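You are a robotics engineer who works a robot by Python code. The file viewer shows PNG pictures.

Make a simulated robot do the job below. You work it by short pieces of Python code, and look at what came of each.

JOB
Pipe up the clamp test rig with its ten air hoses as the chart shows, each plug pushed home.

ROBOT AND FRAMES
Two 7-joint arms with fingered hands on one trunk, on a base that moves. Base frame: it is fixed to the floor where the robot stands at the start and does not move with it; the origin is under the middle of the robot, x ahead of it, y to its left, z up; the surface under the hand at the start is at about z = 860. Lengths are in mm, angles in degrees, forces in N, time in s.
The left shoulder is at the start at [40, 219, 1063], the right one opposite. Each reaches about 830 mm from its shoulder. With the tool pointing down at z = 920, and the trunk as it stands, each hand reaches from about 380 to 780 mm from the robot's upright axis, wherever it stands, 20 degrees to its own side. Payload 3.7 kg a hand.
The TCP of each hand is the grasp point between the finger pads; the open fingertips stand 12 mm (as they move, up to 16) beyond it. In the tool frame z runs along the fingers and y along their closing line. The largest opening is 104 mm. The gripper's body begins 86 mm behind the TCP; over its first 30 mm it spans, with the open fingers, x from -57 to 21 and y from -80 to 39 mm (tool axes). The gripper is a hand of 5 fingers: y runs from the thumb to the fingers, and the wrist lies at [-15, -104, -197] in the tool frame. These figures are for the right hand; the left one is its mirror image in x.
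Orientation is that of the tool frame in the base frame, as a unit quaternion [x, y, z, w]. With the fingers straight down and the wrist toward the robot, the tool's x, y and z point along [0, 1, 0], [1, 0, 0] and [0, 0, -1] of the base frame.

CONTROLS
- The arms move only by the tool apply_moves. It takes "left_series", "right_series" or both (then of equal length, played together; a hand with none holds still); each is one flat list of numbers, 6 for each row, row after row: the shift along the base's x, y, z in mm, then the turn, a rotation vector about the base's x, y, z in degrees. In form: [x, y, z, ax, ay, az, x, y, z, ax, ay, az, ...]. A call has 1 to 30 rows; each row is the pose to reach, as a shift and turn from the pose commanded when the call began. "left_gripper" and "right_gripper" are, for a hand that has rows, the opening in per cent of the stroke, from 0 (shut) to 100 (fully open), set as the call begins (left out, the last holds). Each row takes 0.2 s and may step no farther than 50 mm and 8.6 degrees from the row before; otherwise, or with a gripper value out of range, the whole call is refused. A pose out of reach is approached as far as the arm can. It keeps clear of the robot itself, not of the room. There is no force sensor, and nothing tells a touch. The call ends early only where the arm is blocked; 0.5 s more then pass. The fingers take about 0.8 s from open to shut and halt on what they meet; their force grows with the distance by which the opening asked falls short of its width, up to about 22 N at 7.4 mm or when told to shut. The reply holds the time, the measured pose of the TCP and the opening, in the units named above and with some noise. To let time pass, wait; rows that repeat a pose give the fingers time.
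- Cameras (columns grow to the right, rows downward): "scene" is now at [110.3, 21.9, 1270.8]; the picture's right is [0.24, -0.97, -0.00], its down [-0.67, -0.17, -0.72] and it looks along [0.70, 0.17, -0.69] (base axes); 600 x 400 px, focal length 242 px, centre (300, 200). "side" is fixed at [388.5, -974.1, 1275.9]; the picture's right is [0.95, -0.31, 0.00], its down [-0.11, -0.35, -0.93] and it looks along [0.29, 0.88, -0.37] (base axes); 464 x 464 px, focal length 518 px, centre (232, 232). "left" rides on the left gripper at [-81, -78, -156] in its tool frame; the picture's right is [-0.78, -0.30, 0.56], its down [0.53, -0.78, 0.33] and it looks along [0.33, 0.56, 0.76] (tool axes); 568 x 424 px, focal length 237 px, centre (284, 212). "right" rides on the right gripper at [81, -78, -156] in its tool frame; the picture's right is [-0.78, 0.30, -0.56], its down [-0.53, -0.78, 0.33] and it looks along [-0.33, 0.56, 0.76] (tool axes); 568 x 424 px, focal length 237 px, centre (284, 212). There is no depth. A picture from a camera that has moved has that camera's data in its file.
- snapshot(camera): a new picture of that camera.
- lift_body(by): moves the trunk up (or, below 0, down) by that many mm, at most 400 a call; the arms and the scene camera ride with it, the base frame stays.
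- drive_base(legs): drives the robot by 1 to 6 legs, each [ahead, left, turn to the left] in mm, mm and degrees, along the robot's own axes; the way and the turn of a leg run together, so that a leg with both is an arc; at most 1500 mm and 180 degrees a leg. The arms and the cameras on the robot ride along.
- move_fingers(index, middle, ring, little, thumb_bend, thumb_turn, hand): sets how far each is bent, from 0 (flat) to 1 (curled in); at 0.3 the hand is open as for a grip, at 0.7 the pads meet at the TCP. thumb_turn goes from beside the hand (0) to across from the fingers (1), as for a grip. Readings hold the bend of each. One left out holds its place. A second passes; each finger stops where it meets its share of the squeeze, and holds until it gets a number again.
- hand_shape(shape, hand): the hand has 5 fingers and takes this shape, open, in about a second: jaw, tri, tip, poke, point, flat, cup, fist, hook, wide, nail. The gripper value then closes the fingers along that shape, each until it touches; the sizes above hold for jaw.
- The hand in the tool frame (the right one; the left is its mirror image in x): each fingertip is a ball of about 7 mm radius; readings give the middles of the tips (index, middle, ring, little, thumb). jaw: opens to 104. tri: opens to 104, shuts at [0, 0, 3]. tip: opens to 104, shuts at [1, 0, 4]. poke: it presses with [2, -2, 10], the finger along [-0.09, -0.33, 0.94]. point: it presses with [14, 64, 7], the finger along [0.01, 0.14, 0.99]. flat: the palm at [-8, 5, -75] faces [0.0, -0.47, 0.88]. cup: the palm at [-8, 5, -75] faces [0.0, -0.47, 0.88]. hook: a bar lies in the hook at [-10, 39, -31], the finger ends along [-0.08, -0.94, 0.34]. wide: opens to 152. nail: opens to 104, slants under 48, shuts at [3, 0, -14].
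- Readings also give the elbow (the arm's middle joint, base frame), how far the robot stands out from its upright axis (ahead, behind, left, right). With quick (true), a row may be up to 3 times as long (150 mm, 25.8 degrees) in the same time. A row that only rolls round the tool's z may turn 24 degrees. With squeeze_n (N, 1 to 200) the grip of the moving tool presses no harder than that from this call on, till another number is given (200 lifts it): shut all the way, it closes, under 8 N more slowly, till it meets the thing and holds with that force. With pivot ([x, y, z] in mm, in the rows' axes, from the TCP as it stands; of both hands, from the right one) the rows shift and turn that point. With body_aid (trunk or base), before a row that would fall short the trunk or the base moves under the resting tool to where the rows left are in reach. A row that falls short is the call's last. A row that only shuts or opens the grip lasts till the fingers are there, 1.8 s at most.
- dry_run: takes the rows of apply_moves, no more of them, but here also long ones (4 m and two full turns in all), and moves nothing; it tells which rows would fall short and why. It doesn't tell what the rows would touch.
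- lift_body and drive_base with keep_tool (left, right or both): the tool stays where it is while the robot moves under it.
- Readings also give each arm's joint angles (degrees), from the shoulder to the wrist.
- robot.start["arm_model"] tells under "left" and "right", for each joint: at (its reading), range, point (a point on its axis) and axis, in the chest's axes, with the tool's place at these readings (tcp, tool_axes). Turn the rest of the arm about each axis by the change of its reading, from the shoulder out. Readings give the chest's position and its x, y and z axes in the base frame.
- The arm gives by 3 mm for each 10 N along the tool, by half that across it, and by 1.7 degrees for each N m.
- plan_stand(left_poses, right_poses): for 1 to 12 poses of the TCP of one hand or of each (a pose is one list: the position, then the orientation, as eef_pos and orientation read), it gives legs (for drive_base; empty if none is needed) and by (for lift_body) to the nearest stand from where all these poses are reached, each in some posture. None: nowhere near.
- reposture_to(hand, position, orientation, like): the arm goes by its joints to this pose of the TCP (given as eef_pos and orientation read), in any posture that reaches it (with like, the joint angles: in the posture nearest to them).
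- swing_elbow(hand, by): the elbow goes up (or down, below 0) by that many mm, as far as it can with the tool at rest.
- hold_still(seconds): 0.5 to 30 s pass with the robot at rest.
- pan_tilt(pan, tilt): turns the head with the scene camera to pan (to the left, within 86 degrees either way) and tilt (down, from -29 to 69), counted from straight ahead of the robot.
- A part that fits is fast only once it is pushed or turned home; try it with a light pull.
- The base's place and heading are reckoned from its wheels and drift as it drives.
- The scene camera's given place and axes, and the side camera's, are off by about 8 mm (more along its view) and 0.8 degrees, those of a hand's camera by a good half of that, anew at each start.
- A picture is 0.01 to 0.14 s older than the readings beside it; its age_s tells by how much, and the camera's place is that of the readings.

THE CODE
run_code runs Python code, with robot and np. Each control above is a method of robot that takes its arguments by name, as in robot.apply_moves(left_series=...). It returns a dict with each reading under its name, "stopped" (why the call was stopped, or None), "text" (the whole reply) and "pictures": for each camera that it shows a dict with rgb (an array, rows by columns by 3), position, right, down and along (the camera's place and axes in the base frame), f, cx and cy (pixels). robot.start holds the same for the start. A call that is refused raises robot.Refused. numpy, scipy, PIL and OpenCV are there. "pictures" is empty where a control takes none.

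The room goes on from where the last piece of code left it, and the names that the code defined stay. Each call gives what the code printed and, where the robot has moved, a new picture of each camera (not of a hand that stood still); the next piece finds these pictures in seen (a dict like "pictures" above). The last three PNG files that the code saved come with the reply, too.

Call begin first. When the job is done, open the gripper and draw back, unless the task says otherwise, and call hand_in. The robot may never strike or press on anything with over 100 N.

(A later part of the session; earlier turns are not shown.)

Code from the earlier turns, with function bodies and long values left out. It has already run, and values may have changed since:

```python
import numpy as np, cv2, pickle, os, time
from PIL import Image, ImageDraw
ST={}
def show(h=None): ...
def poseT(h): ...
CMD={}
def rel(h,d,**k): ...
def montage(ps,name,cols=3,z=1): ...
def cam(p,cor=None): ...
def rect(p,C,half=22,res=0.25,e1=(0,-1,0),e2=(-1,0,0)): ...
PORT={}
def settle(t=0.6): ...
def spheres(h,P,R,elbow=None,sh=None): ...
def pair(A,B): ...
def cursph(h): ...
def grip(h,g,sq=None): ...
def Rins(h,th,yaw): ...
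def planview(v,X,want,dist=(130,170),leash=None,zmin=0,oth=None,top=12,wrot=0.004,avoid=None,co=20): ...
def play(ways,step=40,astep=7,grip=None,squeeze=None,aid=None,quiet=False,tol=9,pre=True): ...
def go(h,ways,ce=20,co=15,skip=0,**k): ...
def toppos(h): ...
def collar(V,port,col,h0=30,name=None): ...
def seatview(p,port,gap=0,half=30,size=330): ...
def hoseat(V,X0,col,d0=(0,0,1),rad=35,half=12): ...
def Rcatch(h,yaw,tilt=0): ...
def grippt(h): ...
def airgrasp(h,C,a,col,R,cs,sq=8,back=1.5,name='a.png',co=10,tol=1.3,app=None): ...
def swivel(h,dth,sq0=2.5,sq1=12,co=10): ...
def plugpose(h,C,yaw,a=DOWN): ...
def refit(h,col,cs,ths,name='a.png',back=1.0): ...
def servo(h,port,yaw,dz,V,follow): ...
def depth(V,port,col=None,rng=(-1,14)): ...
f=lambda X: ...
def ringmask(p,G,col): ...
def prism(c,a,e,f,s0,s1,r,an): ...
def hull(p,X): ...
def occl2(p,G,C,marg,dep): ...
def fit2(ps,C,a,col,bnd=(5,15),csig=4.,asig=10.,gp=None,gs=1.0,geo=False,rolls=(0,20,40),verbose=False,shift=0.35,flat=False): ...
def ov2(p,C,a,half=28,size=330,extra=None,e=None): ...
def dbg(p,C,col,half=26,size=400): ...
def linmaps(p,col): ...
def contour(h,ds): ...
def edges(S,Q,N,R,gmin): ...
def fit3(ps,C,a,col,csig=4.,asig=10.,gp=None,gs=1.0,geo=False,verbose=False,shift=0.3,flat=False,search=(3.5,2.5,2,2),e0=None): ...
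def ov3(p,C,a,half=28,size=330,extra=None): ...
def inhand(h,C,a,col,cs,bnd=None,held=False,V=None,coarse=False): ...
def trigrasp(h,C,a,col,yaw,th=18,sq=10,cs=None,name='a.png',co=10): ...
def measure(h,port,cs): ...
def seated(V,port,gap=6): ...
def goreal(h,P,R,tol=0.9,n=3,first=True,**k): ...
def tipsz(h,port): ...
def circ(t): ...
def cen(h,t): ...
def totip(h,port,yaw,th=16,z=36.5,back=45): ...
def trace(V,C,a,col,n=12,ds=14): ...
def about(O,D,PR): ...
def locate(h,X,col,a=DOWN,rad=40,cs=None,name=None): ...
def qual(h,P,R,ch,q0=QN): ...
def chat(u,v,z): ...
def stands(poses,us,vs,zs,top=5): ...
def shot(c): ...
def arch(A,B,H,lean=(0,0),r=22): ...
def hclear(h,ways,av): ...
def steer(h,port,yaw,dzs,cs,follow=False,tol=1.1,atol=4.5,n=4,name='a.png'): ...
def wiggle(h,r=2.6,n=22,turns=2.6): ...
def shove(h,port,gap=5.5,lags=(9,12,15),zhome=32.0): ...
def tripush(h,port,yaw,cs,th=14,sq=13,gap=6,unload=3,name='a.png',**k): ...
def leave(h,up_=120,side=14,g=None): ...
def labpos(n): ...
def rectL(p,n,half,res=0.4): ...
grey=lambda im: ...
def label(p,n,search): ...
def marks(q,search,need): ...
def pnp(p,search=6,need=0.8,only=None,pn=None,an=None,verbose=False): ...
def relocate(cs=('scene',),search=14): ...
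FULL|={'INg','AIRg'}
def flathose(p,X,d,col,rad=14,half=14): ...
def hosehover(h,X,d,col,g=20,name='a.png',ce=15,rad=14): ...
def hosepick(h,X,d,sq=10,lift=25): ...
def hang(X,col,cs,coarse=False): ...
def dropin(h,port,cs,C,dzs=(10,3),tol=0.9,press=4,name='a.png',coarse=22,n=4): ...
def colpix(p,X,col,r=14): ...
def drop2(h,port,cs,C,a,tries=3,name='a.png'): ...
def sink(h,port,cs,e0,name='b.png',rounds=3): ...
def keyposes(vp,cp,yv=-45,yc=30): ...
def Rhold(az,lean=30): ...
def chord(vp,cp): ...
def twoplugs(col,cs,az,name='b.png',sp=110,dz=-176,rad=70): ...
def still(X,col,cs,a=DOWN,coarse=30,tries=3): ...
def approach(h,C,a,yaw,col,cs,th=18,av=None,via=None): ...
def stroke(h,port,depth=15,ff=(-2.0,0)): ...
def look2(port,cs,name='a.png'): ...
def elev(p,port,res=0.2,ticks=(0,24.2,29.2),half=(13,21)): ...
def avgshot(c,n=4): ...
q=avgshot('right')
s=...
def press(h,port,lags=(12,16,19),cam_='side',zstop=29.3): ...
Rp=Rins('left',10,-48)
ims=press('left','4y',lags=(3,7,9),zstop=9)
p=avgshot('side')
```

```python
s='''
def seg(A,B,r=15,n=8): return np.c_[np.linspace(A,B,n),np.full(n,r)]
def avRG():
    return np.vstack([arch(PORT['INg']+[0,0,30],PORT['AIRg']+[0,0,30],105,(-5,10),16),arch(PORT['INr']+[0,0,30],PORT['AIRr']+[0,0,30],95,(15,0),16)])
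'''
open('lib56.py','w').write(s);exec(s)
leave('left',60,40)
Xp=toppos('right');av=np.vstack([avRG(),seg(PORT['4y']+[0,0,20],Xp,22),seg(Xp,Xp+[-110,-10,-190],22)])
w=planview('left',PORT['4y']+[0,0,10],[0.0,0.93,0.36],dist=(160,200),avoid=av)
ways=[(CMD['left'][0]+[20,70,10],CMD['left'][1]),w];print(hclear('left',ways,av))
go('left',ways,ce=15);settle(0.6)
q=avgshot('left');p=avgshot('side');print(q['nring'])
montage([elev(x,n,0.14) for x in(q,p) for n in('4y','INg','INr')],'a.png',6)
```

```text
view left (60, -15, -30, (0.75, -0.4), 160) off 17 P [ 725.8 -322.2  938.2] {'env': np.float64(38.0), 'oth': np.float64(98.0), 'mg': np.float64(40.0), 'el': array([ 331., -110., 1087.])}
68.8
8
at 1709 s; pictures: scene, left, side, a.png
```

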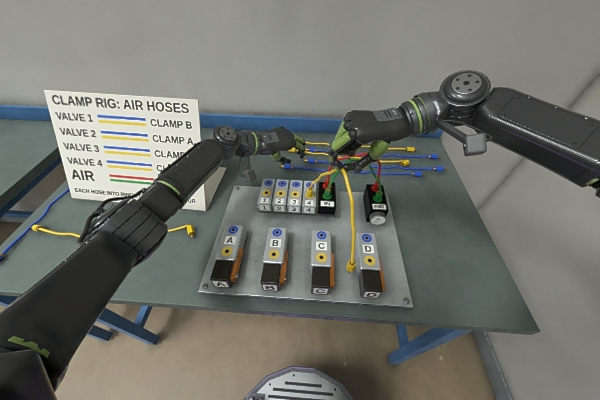

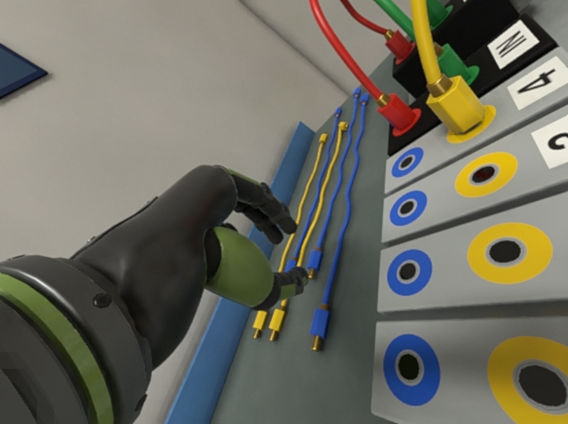

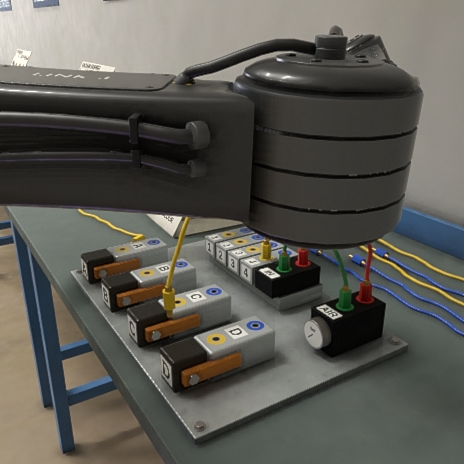

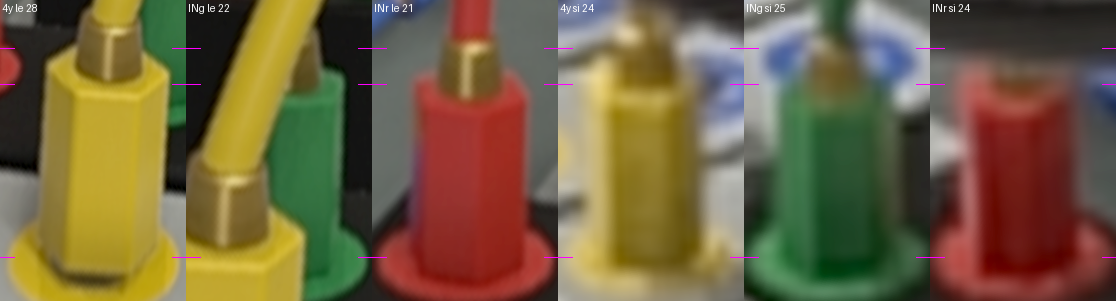

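```python
s='''
def spiral(h,r,n=28,turns=3.5,dz=0):
    P,R=CMD[h];t=np.sqrt(np.linspace(0.02,1,n))
    w=[(P+[r*k*np.cos(2*np.pi*turns*k),r*k*np.sin(2*np.pi*turns*k),-dz*k],R) for k in t]+[(P+[0,0,-dz],R)]
    play({h:w},step=10,tol=28,pre=False);settle(0.5)
def press(h,port,lags=(7,9),rad=4.2,cam_='side',zstop=29.5):
    for it in range(3):
        t,P0=tipsz(h,port);c0=cen(h,t)
        if np.linalg.norm(c0)<1.0 or it==2: break
        rel(h,[-c0[0]*0.8,-c0[1]*0.8,0],step=4);settle(0.5)
    idx=[0,2] if ST[h+'_shape']=='tip' else [0,1,2];tot=0;lag=0;P=P0;log=['c%s z%.1f'%(c0,t[idx,2].mean())];ims=[];c0=np.clip(c0,-2,2)
    for L in lags:
        for wig in(0,1):
            if wig: spiral(h,rad,dz=1.5);tot+=1.5
            else:
                d=L-lag+(1.5 if tot==0 else 0);c=np.clip((P-P0)[:2]+c0,-3,3)*0.8
                play({h:[(CMD[h][0]-[c[0],c[1],d],CMD[h][1])]},step=5,tol=30,pre=False);settle(0.5);tot+=d
            t,P=tipsz(h,port);lag=tot-(P0-P)[2];z=t[idx,2].mean()
            log.append('%s lag%.0f z%.1f r%.1f c%s'%('w' if wig else 'p',lag,z,np.linalg.norm(t[idx,:2],axis=1).mean(),(P-P0)[:2]+c0))
            if cam_: ims.append(elev(pnp(shot(cam_),6,0.7) if cam_!='side' else cam(shot(cam_)),port))
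            if z<zstop: break
        if z<zstop: break
    print(' | '.join(log))
    play({h:[(CMD[h][0]+[0,0,lag+1],CMD[h][1])]},step=6,tol=30,pre=False)
    return ims
'''
open('lib55.py','w').write(s);exec(s)
print(toppos('right')-PORT['4y'])
rel('right',[14,0,12],step=8);settle(1);q=avgshot('left',2);im0=elev(q,'4y')
Rp=Rins('left',10,-52);X=PORT['4y']+[0,0,34]-Rp@[0,1.5,3.7];print(pair(spheres('left',X,Rp),cursph('right')))
grip('left',26)
go('left',[(X+Rp@[70,0,-50],Rp),(X+Rp@[35,0,-5],Rp)],ce=8,co=5)
goreal('left',X,Rp,step=10,astep=4)
grip('left',0,13);settle(0.5)
ims=press('left','4y');grip('left',24);settle(0.5)
p=avgshot('side');montage([im0]+ims+[elev(p,'4y'),elev(p,'INg')],'a.png',8,1.2)
```

```text
[-103.5  -60.8  199.8]
(41.6, (17, 2))
c[ 0.5 -3.6] z34.2 | p lag8 z34.2 r9.0 c[ 0.7 -0.2] | w lag7 z31.1 r9.9 c[-0.7  0.5] | p lag10 z32.4 r10.3 c[0.8 0.8] | w lag9 z30.5 r10.7 c[-1.8  1.5]
at 1744 s; pictures: scene, right, left, side, a.png
```

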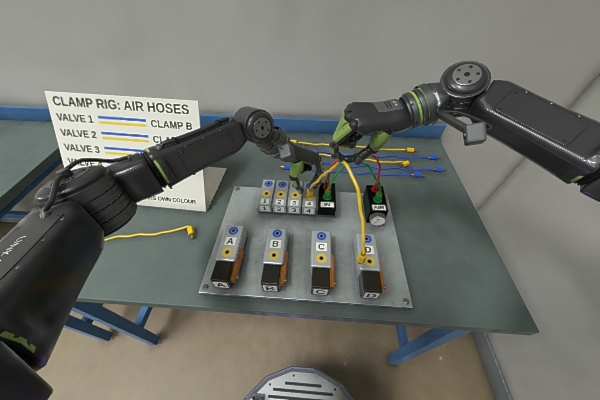

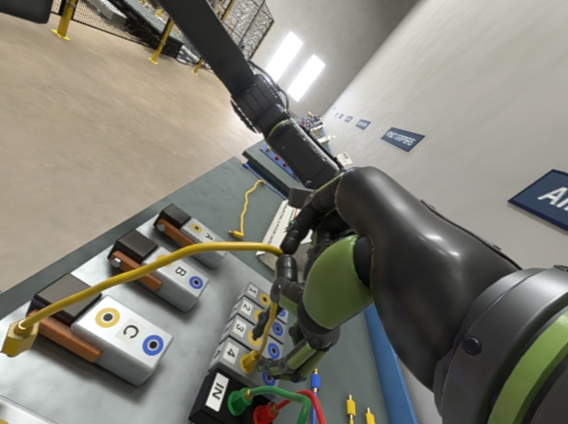

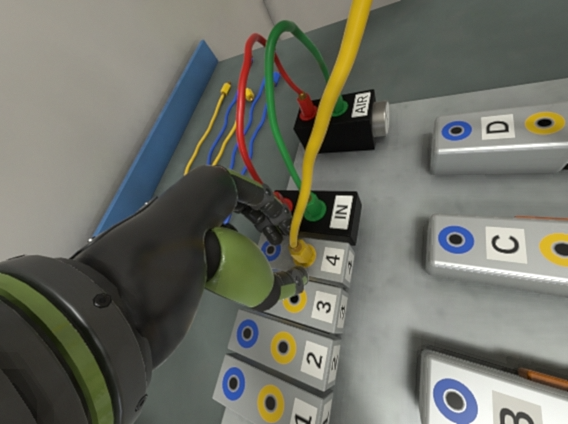

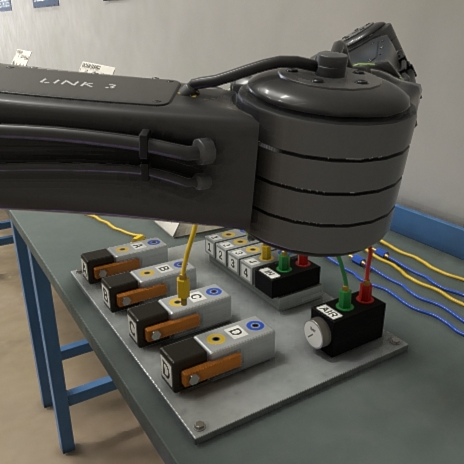

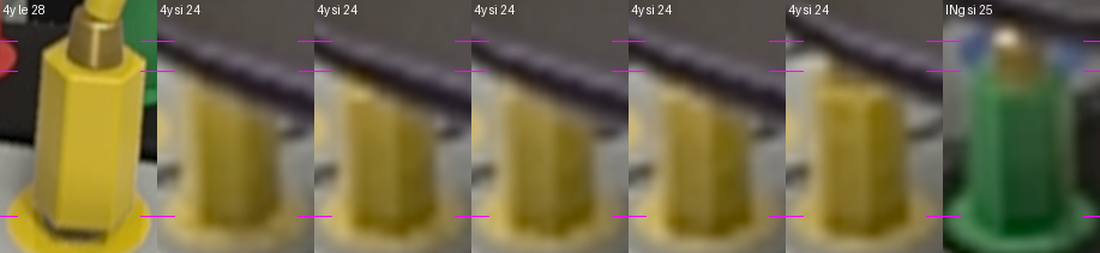

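```python
import glob,inspect
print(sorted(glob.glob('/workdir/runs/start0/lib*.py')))
show()
print({k:np.round(v,1).tolist() for k,v in PORT.items()})
print(FULL)
for c in ('scene','side','left','right'):
    try:
        shot(c)
    except Exception as e: print(c,e)
```

```text
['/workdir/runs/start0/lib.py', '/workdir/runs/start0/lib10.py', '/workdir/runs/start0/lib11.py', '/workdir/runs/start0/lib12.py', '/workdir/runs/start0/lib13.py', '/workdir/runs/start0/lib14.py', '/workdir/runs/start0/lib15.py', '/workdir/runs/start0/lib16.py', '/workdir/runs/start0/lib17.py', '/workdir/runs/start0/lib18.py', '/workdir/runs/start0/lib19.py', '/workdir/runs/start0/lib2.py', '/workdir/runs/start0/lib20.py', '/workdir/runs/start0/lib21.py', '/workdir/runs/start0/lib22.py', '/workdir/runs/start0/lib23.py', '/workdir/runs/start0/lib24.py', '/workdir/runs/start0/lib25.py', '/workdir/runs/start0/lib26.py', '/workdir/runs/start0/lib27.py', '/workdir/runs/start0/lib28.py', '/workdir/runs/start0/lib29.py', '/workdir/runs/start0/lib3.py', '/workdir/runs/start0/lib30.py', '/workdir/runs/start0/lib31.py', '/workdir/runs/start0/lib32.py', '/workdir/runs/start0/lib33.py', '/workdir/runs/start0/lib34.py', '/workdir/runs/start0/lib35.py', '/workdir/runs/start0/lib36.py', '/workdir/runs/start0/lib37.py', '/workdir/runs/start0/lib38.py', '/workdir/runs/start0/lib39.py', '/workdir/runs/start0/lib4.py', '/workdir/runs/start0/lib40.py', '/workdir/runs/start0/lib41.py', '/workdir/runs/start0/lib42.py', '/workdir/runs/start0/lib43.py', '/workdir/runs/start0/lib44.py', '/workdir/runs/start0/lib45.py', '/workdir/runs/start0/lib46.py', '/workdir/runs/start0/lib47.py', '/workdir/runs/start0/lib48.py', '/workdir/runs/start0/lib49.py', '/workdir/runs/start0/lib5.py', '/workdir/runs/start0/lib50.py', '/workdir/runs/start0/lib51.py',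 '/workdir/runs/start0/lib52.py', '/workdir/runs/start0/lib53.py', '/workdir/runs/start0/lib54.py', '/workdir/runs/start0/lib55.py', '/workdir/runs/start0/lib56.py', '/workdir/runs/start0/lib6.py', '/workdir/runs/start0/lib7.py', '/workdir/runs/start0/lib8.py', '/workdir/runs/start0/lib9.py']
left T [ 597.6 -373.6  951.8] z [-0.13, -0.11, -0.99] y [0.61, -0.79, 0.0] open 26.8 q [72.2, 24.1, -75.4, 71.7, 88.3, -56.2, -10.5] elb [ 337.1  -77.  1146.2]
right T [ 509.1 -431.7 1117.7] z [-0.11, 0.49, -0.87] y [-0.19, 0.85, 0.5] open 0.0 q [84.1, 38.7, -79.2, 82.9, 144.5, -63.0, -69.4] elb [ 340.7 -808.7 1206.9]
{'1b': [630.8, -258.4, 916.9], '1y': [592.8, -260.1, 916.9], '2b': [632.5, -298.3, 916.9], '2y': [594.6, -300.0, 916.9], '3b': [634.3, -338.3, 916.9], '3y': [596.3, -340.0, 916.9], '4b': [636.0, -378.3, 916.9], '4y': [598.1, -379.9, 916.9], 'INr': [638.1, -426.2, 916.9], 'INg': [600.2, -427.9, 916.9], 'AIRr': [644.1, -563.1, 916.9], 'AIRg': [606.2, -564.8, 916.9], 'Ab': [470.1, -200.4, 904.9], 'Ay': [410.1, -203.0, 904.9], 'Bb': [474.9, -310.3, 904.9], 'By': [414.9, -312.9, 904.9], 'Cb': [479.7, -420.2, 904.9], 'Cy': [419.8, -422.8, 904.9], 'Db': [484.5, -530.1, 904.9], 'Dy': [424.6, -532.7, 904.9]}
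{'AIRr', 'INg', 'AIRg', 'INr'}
at 1744 s; pictures: none, as the robot has not moved
```

```python
import ast
defs={}
order=['lib.py']+[f'lib{i}.py' for i in range(2,57)]
for fn in order:
    src=open('/workdir/runs/start0/'+fn).read()
    try: tree=ast.parse(src)
    except Exception as e: print(fn,e); continue
    L=src.splitlines()
    for n in tree.body:
        if isinstance(n,ast.FunctionDef):
            defs[n.name]=(fn,'\n'.join(L[n.lineno-1:n.end_lineno]))
want1='sync settle show poseT tipsW toppos E Ei Rins Rgrasp Rhold chord holdat beside mv rel play go go2 check rp grip shape drive trunk look shot views realpose'.split()
want2='still twoplugs hang locate flathose hosehover hosepick approach trigrasp inhand measure steer sink overport plugpose both goreal'.split()
want3='press spiral stroke tripush totip seated look2 elev avgshot leave hoseat trace planview arch seg avRG hclear stands keyposes qual montage up topview pair'.split()
for i,w in enumerate((want1,want2,want3)):
    s='\n'.join('# '+defs[k][0]+'\n'+defs[k][1] if k in defs else '# missing '+k for k in w)
    open(f'/workdir/runs/start0/dump{i}.txt','w').write(s); print(len(s))
print(sorted(defs))
```

```text
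6648
9324
11048
['E', 'Ei', 'RV', 'Rcatch', 'Rgrasp', 'Rhold', 'Rins', 'Rport', 'Rx', 'Ry', 'Rz', 'T', 'W', '_rod', 'about', 'addviews', 'aim', 'airgrasp', 'align', 'approach', 'arch', 'avRG', 'avgshot', 'axisT', 'ba2', 'basepos', 'beside', 'blobs', 'bodymap', 'both', 'boxd', 'bp', 'cam', 'cen', 'chT', 'chat', 'check', 'chest', 'chord', 'chroma', 'circ', 'clear', 'cmaps', 'collar', 'contour', 'cscore', 'cursph', 'cyl', 'depth', 'detect', 'drive', 'dropin', 'dry', 'edges', 'elev', 'envd', 'findplug', 'fine', 'fit2', 'fit3', 'fitih', 'fitplug', 'fk', 'flat', 'flathose', 'flatplug', 'frame', 'go', 'go2', 'goreal', 'grip', 'grippt', 'hang', 'hangR', 'hclear', 'holdat', 'hoseat', 'hosehover', 'hosepick', 'hover', 'hull', 'ik1', 'ikT', 'ikall', 'inhand', 'jcheck', 'label', 'leave', 'liftpath', 'linmaps', 'locate', 'look', 'look2', 'marks', 'measure', 'mkrows', 'mv', 'nailR', 'nailpick', 'noff', 'occl2', 'occluded', 'okpath', 'ov2', 'ov3', 'overlay', 'overport', 'pair', 'planview', 'play', 'pnp', 'pose', 'poseT', 'pred', 'press', 'prism', 'proj', 'putdown', 'qual', 'quat', 'ray', 'real', 'realpose', 'rect', 'refit', 'rel', 'relocate', 'repost', 'ring', 'ringmask', 'rp', 'rv', 'sdist', 'seated', 'seatview', 'seg', 'segclear', 'servo', 'setrig', 'setside', 'settle', 'shape', 'shot', 'shove', 'show', 'sink', 'skel', 'snap', 'spheres', 'spiral', 'stands', 'steer', 'still', 'stroke', 'swivel', 'sync', 'thph', 'tipT', 'tipsW', 'tipsz', 'toppos', 'topview', 'totip', 'totool', 'trace', 'track', 'tri', 'trigrasp', 'tripush', 'trunk', 'twoplugs', 'up', 'upd', 'vcam', 'views', 'wiggle', 'yawR']
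at 1744 s; pictures: none, as the robot has not moved
```

View /workdir/runs/start0/dump0.txt

```text
     1	# lib4.py
     2	def sync(h=None,n=2):
     3	    acc={hh:[] for hh in ([h] if h else ['left','right'])}
     4	    for i in range(n):
     5	        upd(robot.hold_still(seconds=0.5))
     6	        for hh in acc: acc[hh].append(poseT(hh))
     7	    for hh,l in acc.items():
     8	        CMD[hh]=(np.mean([a[0] for a in l],0),Rot.from_matrix([a[1] for a in l]).mean().as_matrix())
     9	# lib8.py
    10	def settle(t=0.6): return upd(robot.hold_still(seconds=t))
    11	# lib2.py
    12	def show(h=None):
    13	    for hh in ([h] if h else ['left','right']):
    14	        P,R=pose(hh)
    15	        print(hh,'T',T(P),'z',np.round(T(R[:,2]),2).tolist(),'y',np.round(T(R[:,1]),2).tolist(),'open',ST[hh+'_opening'],'q',ST[hh+'_joint angles'],'elb',T(ST[hh+'_elbow']))
    16	# lib3.py
    17	def poseT(h):
    18	    P,R=pose(h); return T(P),TR.T@R
    19	# lib10.py
    20	def tipsW(h):
    21	    P,R=poseT(h); return np.array([P+R@np.array(t) for t in ST[h+'_fingertips']])
    22	# lib20.py
    23	def toppos(h):
    24	    t=tipsW(h);return (t[0]+t[4])/2
    25	# lib16.py
    26	def E(X):
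    27	    """as-surveyed coordinates -> present odometry coordinates"""
    28	    X=np.asarray(X,float);return (X-RIG0[:3])@Rz(RIGP[3]-RIG0[3]).T+RIGP[:3]
    29	# lib16.py
    30	def Ei(X):
    31	    X=np.asarray(X,float);return (X-RIGP[:3])@Rz(RIGP[3]-RIG0[3])+RIG0[:3]
    32	# lib13.py
    33	def Rins(h,th,yaw): return Rz(yaw)@Rx(th if h=='right' else -th)@RD
    34	# lib13.py
    35	def Rgrasp(h,th,yaw,a): return align(DOWN,a)@Rins(h,th,yaw)
    36	# lib51.py
    37	def Rhold(az,lean=30): return Rz(az)@Rx(lean)@Rz(90)@RD
    38	# lib51.py
    39	def chord(vp,cp):
    40	    A,B=PORT[vp],PORT[cp];return np.degrees(np.arctan2(*(A-B)[1::-1])),(A+B)/2
    41	# lib20.py
    42	def holdat(h,X,R): return (np.asarray(X,float)-R@noff(h),R)
    43	# lib20.py
    44	def beside(h,C,R,d=65): return (C-R@G+R@[(-d if h=='right' else d),0,-8],R)
    45	# lib3.py
    46	def mv(h,P=None,R=None,**k):
    47	    return play({h:[(CMD[h][0] if P is None else np.asarray(P,float),CMD[h][1] if R is None else R)]},**k)
    48	# lib3.py
    49	def rel(h,d,**k): return mv(h,CMD[h][0]+np.asarray(d,float),None,**k)
    50	# lib15.py
    51	def play(ways,step=40,astep=7,grip=None,squeeze=None,aid=None,quiet=False,tol=9,pre=True):
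    52	    rows=mkrows({h:CMD[h] for h in ways},ways,step,astep)
    53	    n=len(next(iter(rows.values())));r=None
    54	    if pre and n>2:
    55	        for h in ways:
    56	            k=int(np.ceil(n/30));sub=rows[h][::-1][::k][::-1]
    57	            t=robot.dry_run(**{h+'_series':flat(CMD[h],sub)})['text']
    58	            if 'every row is in reach' not in t: raise RuntimeError('dry: '+t.split('\n')[0][:300])
    59	    for i in range(0,n,30):
    60	        kw={}
    61	        for h in ways:
    62	            kw[h+'_series']=flat(CMD[h],rows[h][i:i+30])
    63	            if grip is not None and i==0:
    64	                g=grip.get(h) if isinstance(grip,dict) else grip
    65	                if g is not None: kw[h+'_gripper']=float(g)
    66	        if squeeze is not None and i==0: kw['squeeze_n']=squeeze
    67	        r=upd(robot.apply_moves(**kw))
    68	        for h in ways: CMD[h]=rows[h][i:i+30][-1]
    69	        bad=r['stopped']
    70	        for h in ways:
    71	            P,R=poseT(h);e=P-CMD[h][0];ea=rv(R@CMD[h][1].T)
    72	            if np.linalg.norm(e)>tol or np.linalg.norm(ea)>4: bad=bad or '%s short %s %s q %s'%(h,e,ea,ST[h+'_joint angles'])
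    73	        if bad:
    74	            sync(); raise RuntimeError('stopped: '+str(bad))
    75	    return r
    76	# lib15.py
    77	def go(h,ways,ce=20,co=15,skip=0,**k):
    78	    if isinstance(ways,tuple): ways=[ways]
    79	    ways=[(np.asarray(P,float),R) for P,R in ways]
    80	    if okpath(h,ways,ce=ce,co=co,skip=skip) is None:
    81	        check(h,ways,skip=skip);okpath(h,ways,verbose=True); raise RuntimeError('path not clear')
    82	    return play({h:ways},**k)
    83	# lib15.py
    84	def go2(wl,wr,ce=20,co=15,**k):
    85	    ways={'left':[(np.asarray(P,float),R) for P,R in wl],'right':[(np.asarray(P,float),R) for P,R in wr]}
    86	    rows=mkrows(CMD,ways,50,12);tr={h:track(h,rows[h],step=99,astep=99) for h in ways}
    87	    e=min(clear(h,P,R,el,0)[0] for h in tr for P,R,q,_,el in tr[h]);ik=max(t[3] for h in tr for t in tr[h])
    88	    o=min(pair(spheres('left',a[0],a[1],a[4]),spheres('right',b[0],b[1],b[4]))[0] for a,b in zip(tr['left'],tr['right']))
    89	    if e<ce or o<co or ik>2: raise RuntimeError('path not clear env %s other %s ik %s'%(e,o,ik))
    90	    return play(ways,**k)
    91	# lib9.py
    92	def check(h,ways,other=True,skip=2):
    93	    tr=track(h,ways);ce=min((clear(h,P,R,el,skip) for P,R,q,e,el in tr),key=lambda a:a[0])
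    94	    co=min((pair(spheres(h,P,R,el),cursph(OTH[h])) for P,R,q,e,el in tr),key=lambda a:a[0])
    95	    print(h,'ikerr',round(max(t[3] for t in tr),1),'env',ce,'other',co,'q',tr[-1][2],'elb',tr[-1][4])
    96	    return tr
    97	# lib15.py
    98	def rp(h,P,R,like,ce=40,co=30):
    99	    P=np.asarray(P,float);q,e,pts=ik1(h,W(P),TR@R,like)
   100	    c=jcheck(h,q);print('repost',q,round(e,1),c)
   101	    if e>1 or c[0]<ce or c[1]<co: raise RuntimeError('repost not clear')
   102	    repost(h,P,R,q);sync(h);show(h)
   103	# lib10.py
   104	def grip(h,g,sq=None): return rel(h,[0,0,0],grip=g,squeeze=sq,quiet=True)
   105	# lib3.py
   106	def shape(h,s): return upd(robot.hand_shape(shape=s,hand=h))
   107	# lib16.py
   108	def drive(u,v,keep=None,reloc=True):
   109	    tgt=E([u,v,0]);tgt[2]=0;d=W(tgt-basepos());hd=ST['robot x, y, heading'][2]
   110	    d=Rz(-hd)@d;turn=PHI+RIGP[3]-RIG0[3]-hd
   111	    kw=dict(legs=[[float(d[0]),float(d[1]),float(turn if abs(turn)>1 else 0)]])
   112	    if keep: kw['keep_tool']=keep
   113	    r=upd(robot.drive_base(**kw))
   114	    if r['stopped']: print('DRIVE STOPPED',r['stopped'])
   115	    if reloc: look(E([560,-380,900]))
   116	    settle(0.6);sync(n=1)
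   117	    if reloc: relocate()
   118	# lib16.py
   119	def trunk(z):
   120	    d=z-ST['chest position'][2]
   121	    if abs(d)>4:
   122	        r=upd(robot.lift_body(by=float(d)))
   123	        if r['stopped']: print('LIFT STOPPED',r['stopped'])
   124	        settle(0.5);sync(n=1)
   125	# lib10.py
   126	def look(X):
   127	    cp,cR=chest();d=cR.T@(W(X)-cp)-[60,0,210]
   128	    upd(robot.pan_tilt(pan=float(np.clip(np.degrees(np.arctan2(d[1],d[0])),-85,85)),tilt=float(np.clip(np.degrees(np.arctan2(-d[2],np.hypot(d[0],d[1]))),-28,50))))
   129	# lib43.py
   130	def shot(c):
   131	    p=snap(c)
   132	    p['base']=tuple(ST['robot x, y, heading']); p['head']=ST['head pan, tilt']
   133	    if c in('left','right'): p['pose']=poseT(c)
   134	    o=[]
   135	    for h in('left','right'):
   136	        s_=skel(h)
   137	        if h==c: s_=s_[:-5]
   138	        else:
   139	            X,r=cursph(h);el=X[-1];sh=T(fk(h,ST[h+'_joint angles'],None,True)[2][1]);t=np.linspace(0.1,0.9,7)[:,None]
   140	            s_=np.vstack([s_,np.c_[X[19:],r[19:]*0.72],np.c_[el+(sh-el)*t,[48]*7]])
   141	        o.append(s_)
   142	    p['occ']=np.vstack(o)
   143	    return p
   144	# lib13.py
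   145	def views(cs=('left','right','scene','side')):
   146	    raw={c:shot(c) for c in cs};o={}
   147	    for c,p in raw.items():
   148	        q=pnp(p,4 if c in('left','right') else 8,0.8 if c in('left','right') else 0.7)
   149	        if c in('left','right'): q['real']=real(p,q)
   150	        o[c]=q
   151	    return o
   152	# lib11.py
   153	def realpose(h,verbose=False):
   154	    p=shot(h);q=pnp(p,4,verbose=verbose);P,R=real(p,q);q['real']=(P,R)
   155	    return P,R,q
```

View /workdir/runs/start0/dump1.txt

```text
     1	# lib52.py
     2	def still(X,col,cs,a=DOWN,coarse=30,tries=3):
     3	    """locate a hanging plug once it has stopped swaying"""
     4	    import io,contextlib
     5	    C=np.asarray(X,float)
     6	    for k in range(tries):
     7	        V=views(cs);ps=[p for p in V.values() if not occluded(p,proj(p,C)[None],C,2)[0] and 0<proj(p,C)[0]<2*p['cx'] and 0<proj(p,C)[1]<2*p['cy']]
     8	        if k==0 or LAST['cost']>0.6 or LAST['miss']>LAST['ne']*0.5:
     9	            with contextlib.redirect_stdout(io.StringIO()): r=findplug(ps,C,col,coarse,a)
    10	            if r is not None and np.linalg.norm(r[0]-C)<coarse*1.3: C,a=r[0],(r[1] if r[1]@a>0.9 else a)
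    11	            else: print('coarse failed')
    12	        C0=C;C,a=fit3(ps,C,a,col);ok=LAST['cost']<0.6 and np.abs(LAST['shift']).max()<1.2
    13	        if ok: break
    14	        settle(1.5)
    15	    print('plug',C,'axis',np.round(a,2).tolist(),'fit %.2f n%d/%d'%(LAST['cost'],LAST['ne'],LAST['miss']),[p['cam'] for p in ps])
    16	    return C,a,V
    17	# lib51.py
    18	def twoplugs(col,cs,az,name='b.png',sp=110,dz=-176,rad=70):
    19	    Xp=toppos('right');d=Rz(az)@[sp,0,0];out=[];ims=[];V=views(cs)
    20	    for s_ in(1,-1):
    21	        X=Xp+s_*d+[0,0,dz]
    22	        ps=[p for p in V.values() if not occluded(p,proj(p,X)[None],X,2)[0] and 0<proj(p,X)[0]<2*p['cx'] and 0<proj(p,X)[1]<2*p['cy']]
    23	        import io,contextlib
    24	        with contextlib.redirect_stdout(io.StringIO()): r=findplug(ps,X,col,rad,DOWN)
    25	        if r is None: print('not found',s_);out.append((X,DOWN));continue
    26	        C,a=fit3(ps,*r,col);out.append((C,a));ims+=[ov3(p,C,a,35,220) for p in ps]
    27	        print('back' if s_>0 else 'front',C,'rel',C-Xp,'axis',np.round(a,2).tolist(),'fit %.2f n%d'%(LAST['cost'],LAST['ne']),[p['cam'] for p in ps])
    28	    if name: montage(ims,name,6)
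    29	    return out
    30	# lib49.py
    31	def hang(X,col,cs,coarse=False):
    32	    V=views(cs);C=np.asarray(X,float)
    33	    if coarse:
    34	        ps=[p for p in V.values() if not occluded(p,proj(p,C)[None],C,2)[0] and 0<proj(p,C)[0]<2*p['cx'] and 0<proj(p,C)[1]<2*p['cy']]
    35	        import io,contextlib
    36	        with contextlib.redirect_stdout(io.StringIO()): r=findplug(ps,C,col,coarse,DOWN)
    37	        if r is not None and np.linalg.norm(r[0]-C)<coarse*1.2: C=r[0]
    38	        else: print('coarse failed')
    39	    C,a=fit3(list(V.values()),C,DOWN,col,asig=2.,csig=5)
    40	    return C,a,V
    41	# lib40.py
    42	def locate(h,X,col,a=DOWN,rad=40,cs=None,name=None):
    43	    cs=cs or (h,'scene','side');V=views(cs);X=np.asarray(X,float)
    44	    ps=[p for p in V.values() if not occluded(p,proj(p,X)[None],X,2)[0] and 0<proj(p,X)[0]<2*p['cx'] and 0<proj(p,X)[1]<2*p['cy']]
    45	    C,a=findplug(ps,X,col,rad,a);C,a=fit3(ps,C,a,col)
    46	    print('at',C,'axis',np.round(a,2).tolist(),'tilt %.0f'%np.degrees(np.arccos(-a[2])),'fit %.2f n%d'%(LAST['cost'],LAST['ne']),[p['cam'] for p in ps])
    47	    ims=[ov3(p,C,a,35,260) for p in ps]
    48	    if name: montage(ims,name,4)
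    49	    return C,a,V,ims
    50	# lib48.py
    51	def flathose(p,X,d,col,rad=14,half=14):
    52	    d=np.array([d[0],d[1],0.]);d/=np.linalg.norm(d);n=np.cross([0,0,1],d);X=np.array([X[0],X[1],ZH])
    53	    im,G=rect(p,X,(half,rad+6),0.5,d,n);S=cv2.GaussianBlur(linmaps({'rgb':im},col)[0],(0,0),3.0)
    54	    t=np.arange(-rad-6,rad+6.01,0.5);j=(S*np.exp(-0.5*(t/rad)**2)[:,None]).argmax(0);xs=np.arange(-half,half+.01,0.5);ys=[]
    55	    for k,jj in enumerate(j):
    56	        w=np.clip(S[:,k]-0.5*S[jj,k],0,None)*(np.abs(t-t[jj])<6);ys.append((w*t).sum()/(w.sum()+1e-9))
    57	    ok=~occluded(p,proj(p,X+xs[:,None]*d+np.array(ys)[:,None]*n),X,0)
    58	    co=np.polyfit(xs[ok],np.array(ys)[ok],1);d2=d+n*co[0];d2/=np.linalg.norm(d2)
    59	    print('hose',X+n*co[1],np.round(d2,2).tolist(),'peak',int(S[j,np.arange(len(j))][ok].mean()),'n',ok.sum())
    60	    return X+n*co[1],d2
    61	# lib48.py
    62	def hosehover(h,X,d,col,g=20,name='a.png',ce=15,rad=14):
    63	    """tool x along d"""
    64	    R=nailR(h,d,1);X=np.array([X[0],X[1],ZH])
    65	    go(h,(X-R@noff(h)+[0,0,55]-R[:,0]*(18 if h=='right' else -18),R),ce=ce,grip=g);settle();sync(h,1)
    66	    p=shot(h);q=pnp(p,4);X2,d2=flathose(q,X,d,col,rad);off=real(p,q)[0]-poseT(h)[0] if q['nring']>=3 else np.zeros(3)
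    67	    if name: montage([overlay(q,X2,None,45,300,[X2+d2*s_ for s_ in(-12,0,12)])],name)
    68	    return X2-off*[1,1,0],d2
    69	# lib48.py
    70	def hosepick(h,X,d,sq=10,lift=25):
    71	    R=nailR(h,d,1);P=np.array([X[0],X[1],ZP])-R@noff(h)
    72	    mv(h,P+[0,0,16],R,step=20);sync(h,1)
    73	    for dz in (5,0,-2,-4,-6):
    74	        mv(h,P+[0,0,dz],R,step=8);e=poseT(h)[0]-P
    75	        if e[2]-dz>1.8 and dz<0: break
    76	    print('down',dz,e);mv(h,P+[0,0,e[2]-0.8],R)
    77	    grip(h,0,5);settle(0.5);rel(h,[0,0,lift],step=8);grip(h,0,sq)
    78	    t=np.array(ST[h+'_fingertips']);print('open',ST[h+'_opening'],t[0],t[4],'gap %.1f'%(t[0,1]-t[4,1]))
    79	# lib52.py
    80	def approach(h,C,a,yaw,col,cs,th=18,av=None,via=None):
    81	    sg=1 if h=='left' else -1;R=Rgrasp(h,th,yaw,a);P=C-R@CT
    82	    w=(via or [])+[(P+R@[sg*75,0,-70],R),(P+R@[sg*48,0,-8],R)]
    83	    if av is not None: print('hose clearance',hclear(h,w,av),end=' ')
    84	    print('pair at grasp',pair(spheres(h,P,R),cursph(OTH[h])))
    85	    go(h,w,ce=8,co=8,grip=32);settle(1)
    86	    return still(C,col,cs,a,20)
    87	# lib36.py
    88	def trigrasp(h,C,a,col,yaw,th=18,sq=10,cs=None,name='a.png',co=10):
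    89	    cs=cs or (h,'scene','side');sg=1 if h=='left' else -1
    90	    R=Rgrasp(h,th,yaw,a);sync(h,1)
    91	    go(h,[(C-R@CT+R@[sg*30,0,-5],R),(C-R@CT,R)],step=12,co=co,ce=4);settle(0.8)
    92	    for it in range(4):
    93	        C,a,V=inhand(h,C,a,col,cs,coarse=False);e=IH[h][0]-CT
    94	        if abs(e[0])<1.4 and abs(e[2])<1.6 and abs(e[1])<3: break
    95	        if it==3: print('not centred');break
    96	        rel(h,R@e*0.85,step=8);settle(0.8)
    97	    ims=[ov3(p,C,a,30,260) for p in V.values()]
    98	    grip(h,0,sq);settle(0.8)
    99	    C,a,V=inhand(h,C,a,col,cs,held=True)
   100	    montage(ims+[ov3(p,C,a,30,260) for p in V.values()],name,len(ims))
   101	    return C,a
   102	# lib36.py
   103	def inhand(h,C,a,col,cs,bnd=None,held=False,V=None,coarse=False):
   104	    V=V or views(cs);P,R=V[h]['real'];gp=P+R@grippt(h) if held else None
   105	    if coarse: C,a=fitplug(list(V.values()),C,a,col,verbose=False,bnd=(8,6))
   106	    C,a=fit3(list(V.values()),C,a,col,gp=gp,gs=2.0,asig=6.)
   107	    c=R.T@(C-P);at=R.T@a;IH[h]=(c,at);t=np.array(ST[h+'_fingertips'])
   108	    print(h,'c',c,'th %.1f ph %.1f'%thph(h,at),'open',ST[h+'_opening'],'tips y',t[[0,1,4],1],'rings',[V[k]['nring'] for k in V],'fit %.2f n%d'%(LAST['cost'],LAST['ne']),'sd',LAST['sd'][3:])
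   109	    return C,a,V
   110	# lib36.py
   111	def measure(h,port,cs):
   112	    V=views(cs);P,R=V[h]['real'];C,a=P+R@IH[h][0],R@IH[h][1]
   113	    C,a=fit3(list(V.values()),C,a,port[-1],gp=P+R@grippt(h),gs=2.0,csig=3,asig=5.,search=(3,2,2));IH[h]=(R.T@(C-P),R.T@a)
   114	    e=C+a*(BL/2+NL)-PORT[port];tl=np.degrees(np.arccos(-a[2]))
   115	    print('tip-port',e,'tilt %.1f'%tl,'c',IH[h][0],'th %.0f ph %.0f'%thph(h,IH[h][1]),'fit %.2f n%d'%(LAST['cost'],LAST['ne']),'lag',poseT(h)[0]-CMD[h][0],[V[k]['nring'] for k in V])
   116	    return e,tl,V,[ov3(p,C,a,28,260,[PORT[port]]) for p in V.values()]
   117	# lib36.py
   118	def steer(h,port,yaw,dzs,cs,follow=False,tol=1.1,atol=4.5,n=4,name='a.png'):
   119	    ims=[];H=[]
   120	    def meas():
   121	        e,tl,V,im=measure(h,port,cs);H.append(np.r_[IH[h][0],IH[h][1]]);m=np.average(H[-3:],0,weights=[1,1.3,1.8][-len(H[-3:]):])
   122	        IH[h]=(m[:3],m[3:]/np.linalg.norm(m[3:]));P,R=V[h]['real'];ef=P+R@tipT(h)-PORT[port]
   123	        return (e+ef)/2,np.degrees(np.arccos(-(R@IH[h][1])[2])),V,im
   124	    e,tl,V,im=meas()
   125	    for dz in dzs:
   126	      for it in range(n):
   127	        if (tl>2 and it==0 and dz==dzs[0]) or tl>atol: w=servo(h,port,yaw,dz,V,follow)
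   128	        else: w=(CMD[h][0]-(e-[0,0,dz])*(1 if it==0 else 0.7),CMD[h][1])
   129	        both(h,[w],follow,check_=False,step=15,astep=5);settle(0.6)
   130	        e,tl,V,im=meas()
   131	        if np.linalg.norm(e[:2])<(tol if dz==dzs[-1] else 3) and tl<atol+(0 if dz==dzs[-1] else 3): break
   132	      ims+=im
   133	    print('=> e',e,'tilt %.1f'%tl)
   134	    if name: montage(ims[-2*len(cs):],name,len(cs))
   135	    return e,V
   136	# lib50.py
   137	def sink(h,port,cs,e0,name='b.png',rounds=3):
   138	    """from just above the bore down into it"""
   139	    P0,R,_=realpose(h);z0=e0[2];tot=0;P=P0;log=[];lag=0;e=e0
   140	    for k in range(rounds):
   141	        d=z0+4 if k==0 else max(0.5,min(3.5,5-lag))
   142	        c=np.clip(e[:2],-2,2)*0.6
   143	        play({h:[(CMD[h][0]-[c[0],c[1],d],CMD[h][1])]},step=2,pre=False,tol=15);tot+=d
   144	        wiggle(h,(1.8,2.2,2.8)[min(k,2)],16,2.2)
   145	        P,R,_=realpose(h);e=e0+P-P0;lag=e[2]-(z0-tot);log.append('%s lag %.1f'%(e,lag))
   146	        if e[2]<-4.5: break
   147	    print(' | '.join(log))
   148	    e,tl,V,im=measure(h,port,cs)
   149	    if name: montage(im+[overlay(p,PORT[port]+[0,0,12],None,24,260,[PORT[port]]) for p in V.values()],name,len(V))
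   150	    return e
   151	# lib24.py
   152	def overport(h,port,yaw,dz): R=Rport(h,yaw);return (PORT[port]+[0,0,dz]-R@tipT(h),R)
   153	# missing plugpose
   154	# lib24.py
   155	def both(h,ways,follow,check_=True,ce=3,**k):
   156	    """move hand h along ways; the other hand follows the plug if 'follow'"""
   157	    ways=[(np.asarray(P,float),R) for P,R in ways]
   158	    if not follow: return go(h,ways,ce=ce,skip=2,co=8,**k) if check_ else play({h:ways},**k)
   159	    o=OTH[h];c0=CMD[h][0]+CMD[h][1]@IH[h][0]
   160	    wo=[(CMD[o][0]+(P+R@IH[h][0]-c0),CMD[o][1]) for P,R in ways];d={h:ways,o:wo}
   161	    return go2(d['left'],d['right'],ce=ce,co=8,**k) if check_ else play(d,**k)
   162	# lib37.py
   163	def goreal(h,P,R,tol=0.9,n=3,first=True,**k):
   164	    if first: play({h:[(P,R)]},**k);settle(0.6)
   165	    for it in range(n):
   166	        Pr,Rr,q=realpose(h);e=P-Pr
   167	        if np.linalg.norm(e)<tol*1.3 and np.linalg.norm(e[:2])<tol: break
   168	        rel(h,e*(1 if it==0 else 0.7),step=6);settle(0.6)
   169	    return e
```

View /workdir/runs/start0/dump2.txt

```text
     1	# lib55.py
     2	def press(h,port,lags=(7,9),rad=4.2,cam_='side',zstop=29.5):
     3	    for it in range(3):
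     4	        t,P0=tipsz(h,port);c0=cen(h,t)
     5	        if np.linalg.norm(c0)<1.0 or it==2: break
     6	        rel(h,[-c0[0]*0.8,-c0[1]*0.8,0],step=4);settle(0.5)
     7	    idx=[0,2] if ST[h+'_shape']=='tip' else [0,1,2];tot=0;lag=0;P=P0;log=['c%s z%.1f'%(c0,t[idx,2].mean())];ims=[];c0=np.clip(c0,-2,2)
     8	    for L in lags:
     9	        for wig in(0,1):
    10	            if wig: spiral(h,rad,dz=1.5);tot+=1.5
    11	            else:
    12	                d=L-lag+(1.5 if tot==0 else 0);c=np.clip((P-P0)[:2]+c0,-3,3)*0.8
    13	                play({h:[(CMD[h][0]-[c[0],c[1],d],CMD[h][1])]},step=5,tol=30,pre=False);settle(0.5);tot+=d
    14	            t,P=tipsz(h,port);lag=tot-(P0-P)[2];z=t[idx,2].mean()
    15	            log.append('%s lag%.0f z%.1f r%.1f c%s'%('w' if wig else 'p',lag,z,np.linalg.norm(t[idx,:2],axis=1).mean(),(P-P0)[:2]+c0))
    16	            if cam_: ims.append(elev(pnp(shot(cam_),6,0.7) if cam_!='side' else cam(shot(cam_)),port))
    17	            if z<zstop: break
    18	        if z<zstop: break
    19	    print(' | '.join(log))
    20	    play({h:[(CMD[h][0]+[0,0,lag+1],CMD[h][1])]},step=6,tol=30,pre=False)
    21	    return ims
    22	# lib55.py
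    23	def spiral(h,r,n=28,turns=3.5,dz=0):
    24	    P,R=CMD[h];t=np.sqrt(np.linspace(0.02,1,n))
    25	    w=[(P+[r*k*np.cos(2*np.pi*turns*k),r*k*np.sin(2*np.pi*turns*k),-dz*k],R) for k in t]+[(P+[0,0,-dz],R)]
    26	    play({h:w},step=10,tol=28,pre=False);settle(0.5)
    27	# lib53.py
    28	def stroke(h,port,depth=15,ff=(-2.0,0)):
    29	    for it in range(3):
    30	        t,P0=tipsz(h,port);c=cen(h,t)
    31	        if np.linalg.norm(c)<1.0 or it==2: break
    32	        rel(h,[-c[0]*0.8,-c[1]*0.8,0],step=4);settle(0.5)
    33	    idx=[0,2] if ST[h+'_shape']=='tip' else [0,1,2];z0=t[idx,2].mean();r0=np.linalg.norm(t[idx,:2],axis=1).mean()
    34	    P,R=CMD[h];D=np.array([ff[0],ff[1],-depth])
    35	    play({h:[(P+D*0.5,R),(P+D,R),(P+D,R)]},step=20,tol=30,pre=False)
    36	    t,P1=tipsz(h,port);print('stroke c0',c,'z0 %.1f r0 %.1f ->'%(z0,r0),'z %.1f r %.1f'%(t[idx,2].mean(),np.linalg.norm(t[idx,:2],axis=1).mean()),'c',c+(P1-P0)[:2],'lag %.1f'%(depth-(P0-P1)[2]))
    37	    play({h:[(P+[0,0,-(P0-P1)[2]+1],R)]},step=8,tol=30,pre=False)
    38	    return t[idx,2].mean()
    39	# lib45.py
    40	def tripush(h,port,yaw,cs,th=14,sq=13,gap=6,unload=3,name='a.png',**k):
    41	    if unload: rel(h,[0,0,unload],step=4)
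    42	    grip(h,24);settle(0.5)
    43	    Rp=Rins(h,th,yaw);goreal(h,PORT[port]+[0,0,gap+31.5]-Rp@[0,1.5,3.7],Rp,step=10,astep=4)
    44	    grip(h,0,sq);settle(0.5)
    45	    zz=shove(h,port,**k);grip(h,24);settle(0.5)
    46	    V=views(cs);g,im=seated(V,port,1.5)
    47	    montage([overlay(p,PORT[port]+[0,0,BL/2],DOWN,24,260) for p in V.values()]+[overlay(p,PORT[port]+[0,0,12],None,24,260) for p in V.values()],name,len(V))
    48	    return g
    49	# lib38.py
    50	def totip(h,port,yaw,th=16,z=36.5,back=45):
    51	    sg=1 if h=='left' else -1;P,R=CMD[h]
    52	    d=R@[sg,0,0];d[2]=0;d/=np.linalg.norm(d)
    53	    play({h:[(P+d*back+[0,0,12],R)]},step=15)
    54	    shape(h,'tip');grip(h,28);Rp=Rins(h,th,yaw);X=PORT[port]+[0,0,z]-Rp@TP
    55	    play({h:[(X+d*back*0.6,Rp),(X,Rp)]},step=12,astep=5);settle(0.6)
    56	    return goreal(h,X,Rp,first=False)
    57	# lib35.py
    58	def seated(V,port,gap=6):
    59	    C,a=fit3(list(V.values()),PORT[port]+[0,0,gap+BL/2],DOWN,port[-1],csig=4,asig=3.,port=port,search=(3.5,2.5,2))
    60	    g=np.linalg.norm(C-PORT[port])-BL/2
    61	    print(port,'gap %.1f'%g,'lean',np.round(np.degrees(-a[:2]),1),'fit %.2f n%d'%(LAST['cost'],LAST['ne']),'sd',np.round(LAST['sd'][2],2))
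    62	    return g,[ov3(p,C,a,28,260,[PORT[port]]) for p in V.values()]
    63	# lib53.py
    64	def look2(port,cs,name='a.png'):
    65	    V=views(cs);g,im=seated(V,port,1.5)
    66	    montage([overlay(p,PORT[port]+[0,0,BL/2],DOWN,24,260) for p in V.values()]+[overlay(p,PORT[port]+[0,0,12],None,24,260) for p in V.values()],name,len(V));return g
    67	# lib54.py
    68	def elev(p,port,res=0.2,ticks=(0,24.2,29.2),half=(13,21)):
    69	    """picture of the plug on the upright plane through its axis, facing the camera"""
    70	    X=PORT[port];d=X-p['position'];d[2]=0;d/=np.linalg.norm(d);e1=np.cross(d,[0,0,1.])
    71	    im=Image.fromarray(rect(p,X+[0,0,15],half,res,e1,(0,0,-1))[0]).point(lambda v:int(255*(v/255)**0.75));dr=ImageDraw.Draw(im)
    72	    for t in ticks:
    73	        y=(half[1]+15-t)/res;dr.line([(0,y),(14,y)],fill=(255,0,255));dr.line([(im.width-14,y),(im.width,y)],fill=(255,0,255))
    74	    dr.text((2,2),'%s %s %.0f'%(port,p['cam'][:2],np.degrees(np.arcsin((p['position'][2]-X[2]-15)/np.linalg.norm(p['position']-X)))),fill=(255,255,255));return im
    75	# lib54.py
    76	def avgshot(c,n=4):
    77	    ps=[shot(c) for _ in range(n)];p=dict(ps[0]);p['rgb']=np.mean([q['rgb'] for q in ps],0).round().astype(np.uint8)
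    78	    return pnp(p,4 if c in('left','right') else 8,0.7)
    79	# lib46.py
    80	def leave(h,up_=120,side=14,g=None):
    81	    sg=1 if h=='left' else -1;P,R=CMD[h];d=R@[sg,0,0]
    82	    play({h:[(P+d*side+[0,0,10],R),(P+d*(side+8)-R[:,2]*up_+[0,0,10],R)]},step=18,grip=g)
    83	# lib26.py
    84	def hoseat(V,X0,col,d0=(0,0,1),rad=35,half=12):
    85	    X0=np.asarray(X0,float);d0,e,f=frame(d0);g=np.arange(-rad,rad+.1,1.0)
    86	    Q=(X0+g[:,None,None]*e+g[None,:,None]*f).reshape(-1,3);M=[]
    87	    for p in V.values():
    88	        uv=proj(p,X0)
    89	        if not(0<uv[0]<2*p['cx'] and 0<uv[1]<2*p['cy']) or occluded(p,uv[None],X0,0)[0]: continue
    90	        sc_=p['f']/((X0-p['position'])@p['along']);B=cmaps(p['rgb'],col)[0].astype(np.float32)
    91	        M.append((p,cv2.GaussianBlur(B,(0,0),max(0.5,2*sc_))-0.7*cv2.GaussianBlur(B,(0,0),max(1.5,7*sc_))))
    92	    best=(-9,)
    93	    for s1 in np.arange(-0.6,0.61,0.15):
    94	      for s2 in np.arange(-0.6,0.61,0.15):
    95	        d=d0+s1*e+s2*f;d/=np.linalg.norm(d);S=[]
    96	        for p,B in M:
    97	            uv=proj(p,(Q[:,None]+np.linspace(-half,half,5)[None,:,None]*d).reshape(-1,3)).reshape(len(Q),5,2).astype(np.float32)-0.5
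    98	            S.append(cv2.remap(B,uv[...,0],uv[...,1],cv2.INTER_LINEAR).mean(1))
    99	        S=np.array(S);sc=S.min(0)+S.mean(0)-0.002*np.linalg.norm(Q-X0,axis=1);k=sc.argmax()
   100	        if sc[k]>best[0]: best=(sc[k],Q[k],d)
   101	    print('hose',best[1],np.round(best[2],2).tolist(),'score %.2f'%best[0],[p['cam'] for p,B in M])
   102	    return best[1],best[2],[overlay(p,best[1],None,50,260,[best[1]+s_*best[2] for s_ in(-15,0,15)]) for p,B in M]
   103	# lib39.py
   104	def trace(V,C,a,col,n=12,ds=14):
   105	    import io,contextlib
   106	    X=C-a*(BL/2+CL+4);d=-a;out=[]
   107	    for k in range(n):
   108	        try:
   109	            with contextlib.redirect_stdout(io.StringIO()): X,d,_=hoseat(V,X+d*ds,col,d,8,7)
   110	        except ValueError: break
   111	        out.append((X,d))
   112	    return out
   113	# lib14.py
   114	def planview(v,X,want,dist=(130,170),leash=None,zmin=0,oth=None,top=12,wrot=0.004,avoid=None,co=20):
   115	    """pose for hand v whose camera sees X from about the direction 'want' (unit, from X to the camera)"""
   116	    X=np.asarray(X,float);want=np.asarray(want,float)/np.linalg.norm(want);sg=1 if v=='left' else -1
   117	    t,Rc=CAMT[v];h=OTH[v];oth=oth or cursph(h);cand=[];P0,R0=CMD[v]
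   118	    for yaw in range(-30,106,15):
   119	      for rx in range(-15,76,15):
   120	        for ry in (-60,-45,-30,-15,0,15):
   121	          R=Rz(-sg*yaw)@Rx(-sg*rx)@Ry(ry)@RD
   122	          for px in ((0.45,-0.15),(0.75,0.1),(0.75,-0.4),(0.45,0.45),(0.1,-0.5)):
   123	            d=R@Rc@np.array([sg*px[0],px[1],1]);d/=np.linalg.norm(d);ang=np.degrees(np.arccos(np.clip(-d@want,-1,1)))
   124	            if ang>35: continue
   125	            for D in dist:
   126	              P=X-d*D-R@t
   127	              if leash is not None and np.linalg.norm(P-leash[0])>leash[1]: continue
   128	              cand.append((ang/20+D/150+wrot*np.linalg.norm(rv(R@R0.T))+0.002*np.linalg.norm(P-P0),P,R,X-d*D,ang,(yaw,rx,ry,px,D)))
   129	    cand.sort(key=lambda a:a[0]);k=0
   130	    for sc_,P,R,cpos,ang,inf in cand:
   131	        S=spheres(v,P,R)
   132	        if (S[0][:,2]-S[1]).min()<zmin or pair(S,oth)[0]<co+5 or clear(v,P,R,None,0)[0]<25: continue
   133	        if avoid is not None and (np.linalg.norm(S[0][:,None]-avoid[None,:,:3],axis=2)-S[1][:,None]-avoid[None,:,3]).min()<0: continue
   134	        if segclear(cpos,X+(cpos-X)*25/np.linalg.norm(cpos-X),oth[0][2:],oth[1][2:])<4: continue
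   135	        k+=1;ok=okpath(v,[(P,R)],oth,co=co)
   136	        if ok and ok['mg']>4: print('view',v,inf,'off',round(ang),'P',P,{a:np.round(b) for a,b in ok.items() if a!='q'});return P,R
   137	        if k>top*5: break
   138	    print('no view',len(cand),k);return None
   139	# lib44.py
   140	def arch(A,B,H,lean=(0,0),r=22):
   141	    """spheres along an arch between two collar points"""
   142	    t=np.linspace(0,np.pi,15)[:,None];A=np.asarray(A,float);B=np.asarray(B,float)
   143	    X=(A+B)/2+(A-B)/2*np.cos(t)+np.array([lean[0],lean[1],H])*np.sin(t)
   144	    return np.c_[X,np.full(len(X),r)]
   145	# lib56.py
   146	def seg(A,B,r=15,n=8): return np.c_[np.linspace(A,B,n),np.full(n,r)]
   147	# lib56.py
   148	def avRG():
   149	    return np.vstack([arch(PORT['INg']+[0,0,30],PORT['AIRg']+[0,0,30],105,(-5,10),16),arch(PORT['INr']+[0,0,30],PORT['AIRr']+[0,0,30],95,(15,0),16)])
   150	# lib44.py
   151	def hclear(h,ways,av):
   152	    if av is None or not len(av): return 999
   153	    out=[]
   154	    for P,R,q,_,el in track(h,ways,step=25,astep=8):
   155	        X,r=spheres(h,P,R,el);out.append((np.linalg.norm(X[:,None]-av[None,:,:3],axis=2)-r[:,None]-av[None,:,3]).min())
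   156	    return round(float(min(out)),1)
   157	# lib42.py
   158	def stands(poses,us,vs,zs,top=5):
   159	    out=[]
   160	    for u in us:
   161	        for v in vs:
   162	            for z in zs:
   163	                ch=chat(u,v,z);s_=[qual(h,P,R,ch)[0] for h,P,R in poses];out.append((round(min(s_)),u,v,z,np.round(s_).astype(int).tolist()))
   164	    out.sort(key=lambda o:-o[0])
   165	    for o in out[:top]: print(o)
   166	    return out
   167	# missing keyposes
   168	# lib42.py
   169	def qual(h,P,R,ch,q0=QN):
   170	    q,e,pts=ik1(h,W(P),TR@R,q0,ch,it=40);m=_AM[h]['rng'];mg=np.minimum(q-m[:,0],m[:,1]-q)
   171	    return (min(mg.min(),-q[5],q[3]-25) if e<1 else -e),q,T(pts[3])
   172	# missing montage
   173	# lib.py
   174	def up(p,name,box=None,z=2,grid=0,marks=None):
   175	    im=Image.fromarray(p['rgb'])
   176	    x0=y0=0
   177	    if box:
   178	        box=[int(round(b)) for b in box]; im=im.crop(box); x0,y0=box[:2]
   179	    w,h=im.size
   180	    im=im.resize((int(w*z),int(h*z)),Image.BICUBIC)
   181	    d=ImageDraw.Draw(im)
   182	    if grid:
   183	        for x in range((x0//grid+1)*grid,x0+w,grid):
   184	            d.line([((x-x0)*z,0),((x-x0)*z,8)],fill=(255,0,255)); d.text(((x-x0)*z+2,8),str(x),fill=(255,0,255))
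   185	        for y in range((y0//grid+1)*grid,y0+h,grid):
   186	            d.line([(0,(y-y0)*z),(8,(y-y0)*z)],fill=(255,0,255)); d.text((10,(y-y0)*z-5),str(y),fill=(255,0,255))
   187	    if marks is not None:
   188	        for m in marks:
   189	            x=(m[0]-x0)*z;y=(m[1]-y0)*z
   190	            d.line([(x-4,y),(x+4,y)],fill=(255,0,255)); d.line([(x,y-4),(x,y+4)],fill=(255,0,255))
   191	    if name: im.save(name)
   192	    return im
   193	# lib17.py
   194	def topview(p,C,half,res=0.5,name='a.png',z=None,grid=50):
   195	    C=np.array([C[0],C[1],z or ZP],float);im,X=rect(p,C,half,res);im=Image.fromarray(im);d=ImageDraw.Draw(im)
   196	    hx,hy=half
   197	    for u in range(int(np.ceil((C[0]-hy)/grid))*grid,int(C[0]+hy),grid): d.text((2,(C[0]+hy-u)/res-5),'-%d'%u,fill=(255,0,255))
   198	    for v in range(int(np.ceil((C[1]-hx)/grid))*grid,int(C[1]+hx),grid): d.text(((C[1]+hx-v)/res,2),'|%d'%v,fill=(255,0,255))
   199	    if name: im.save(name)
   200	    return im
   201	# lib9.py
   202	def pair(A,B):
   203	    d=np.linalg.norm(A[0][:,None]-B[0][None],axis=2)-A[1][:,None]-B[1][None]
   204	    return round(float(d.min()),1),tuple(int(i) for i in np.unravel_index(d.argmin(),d.shape))
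```

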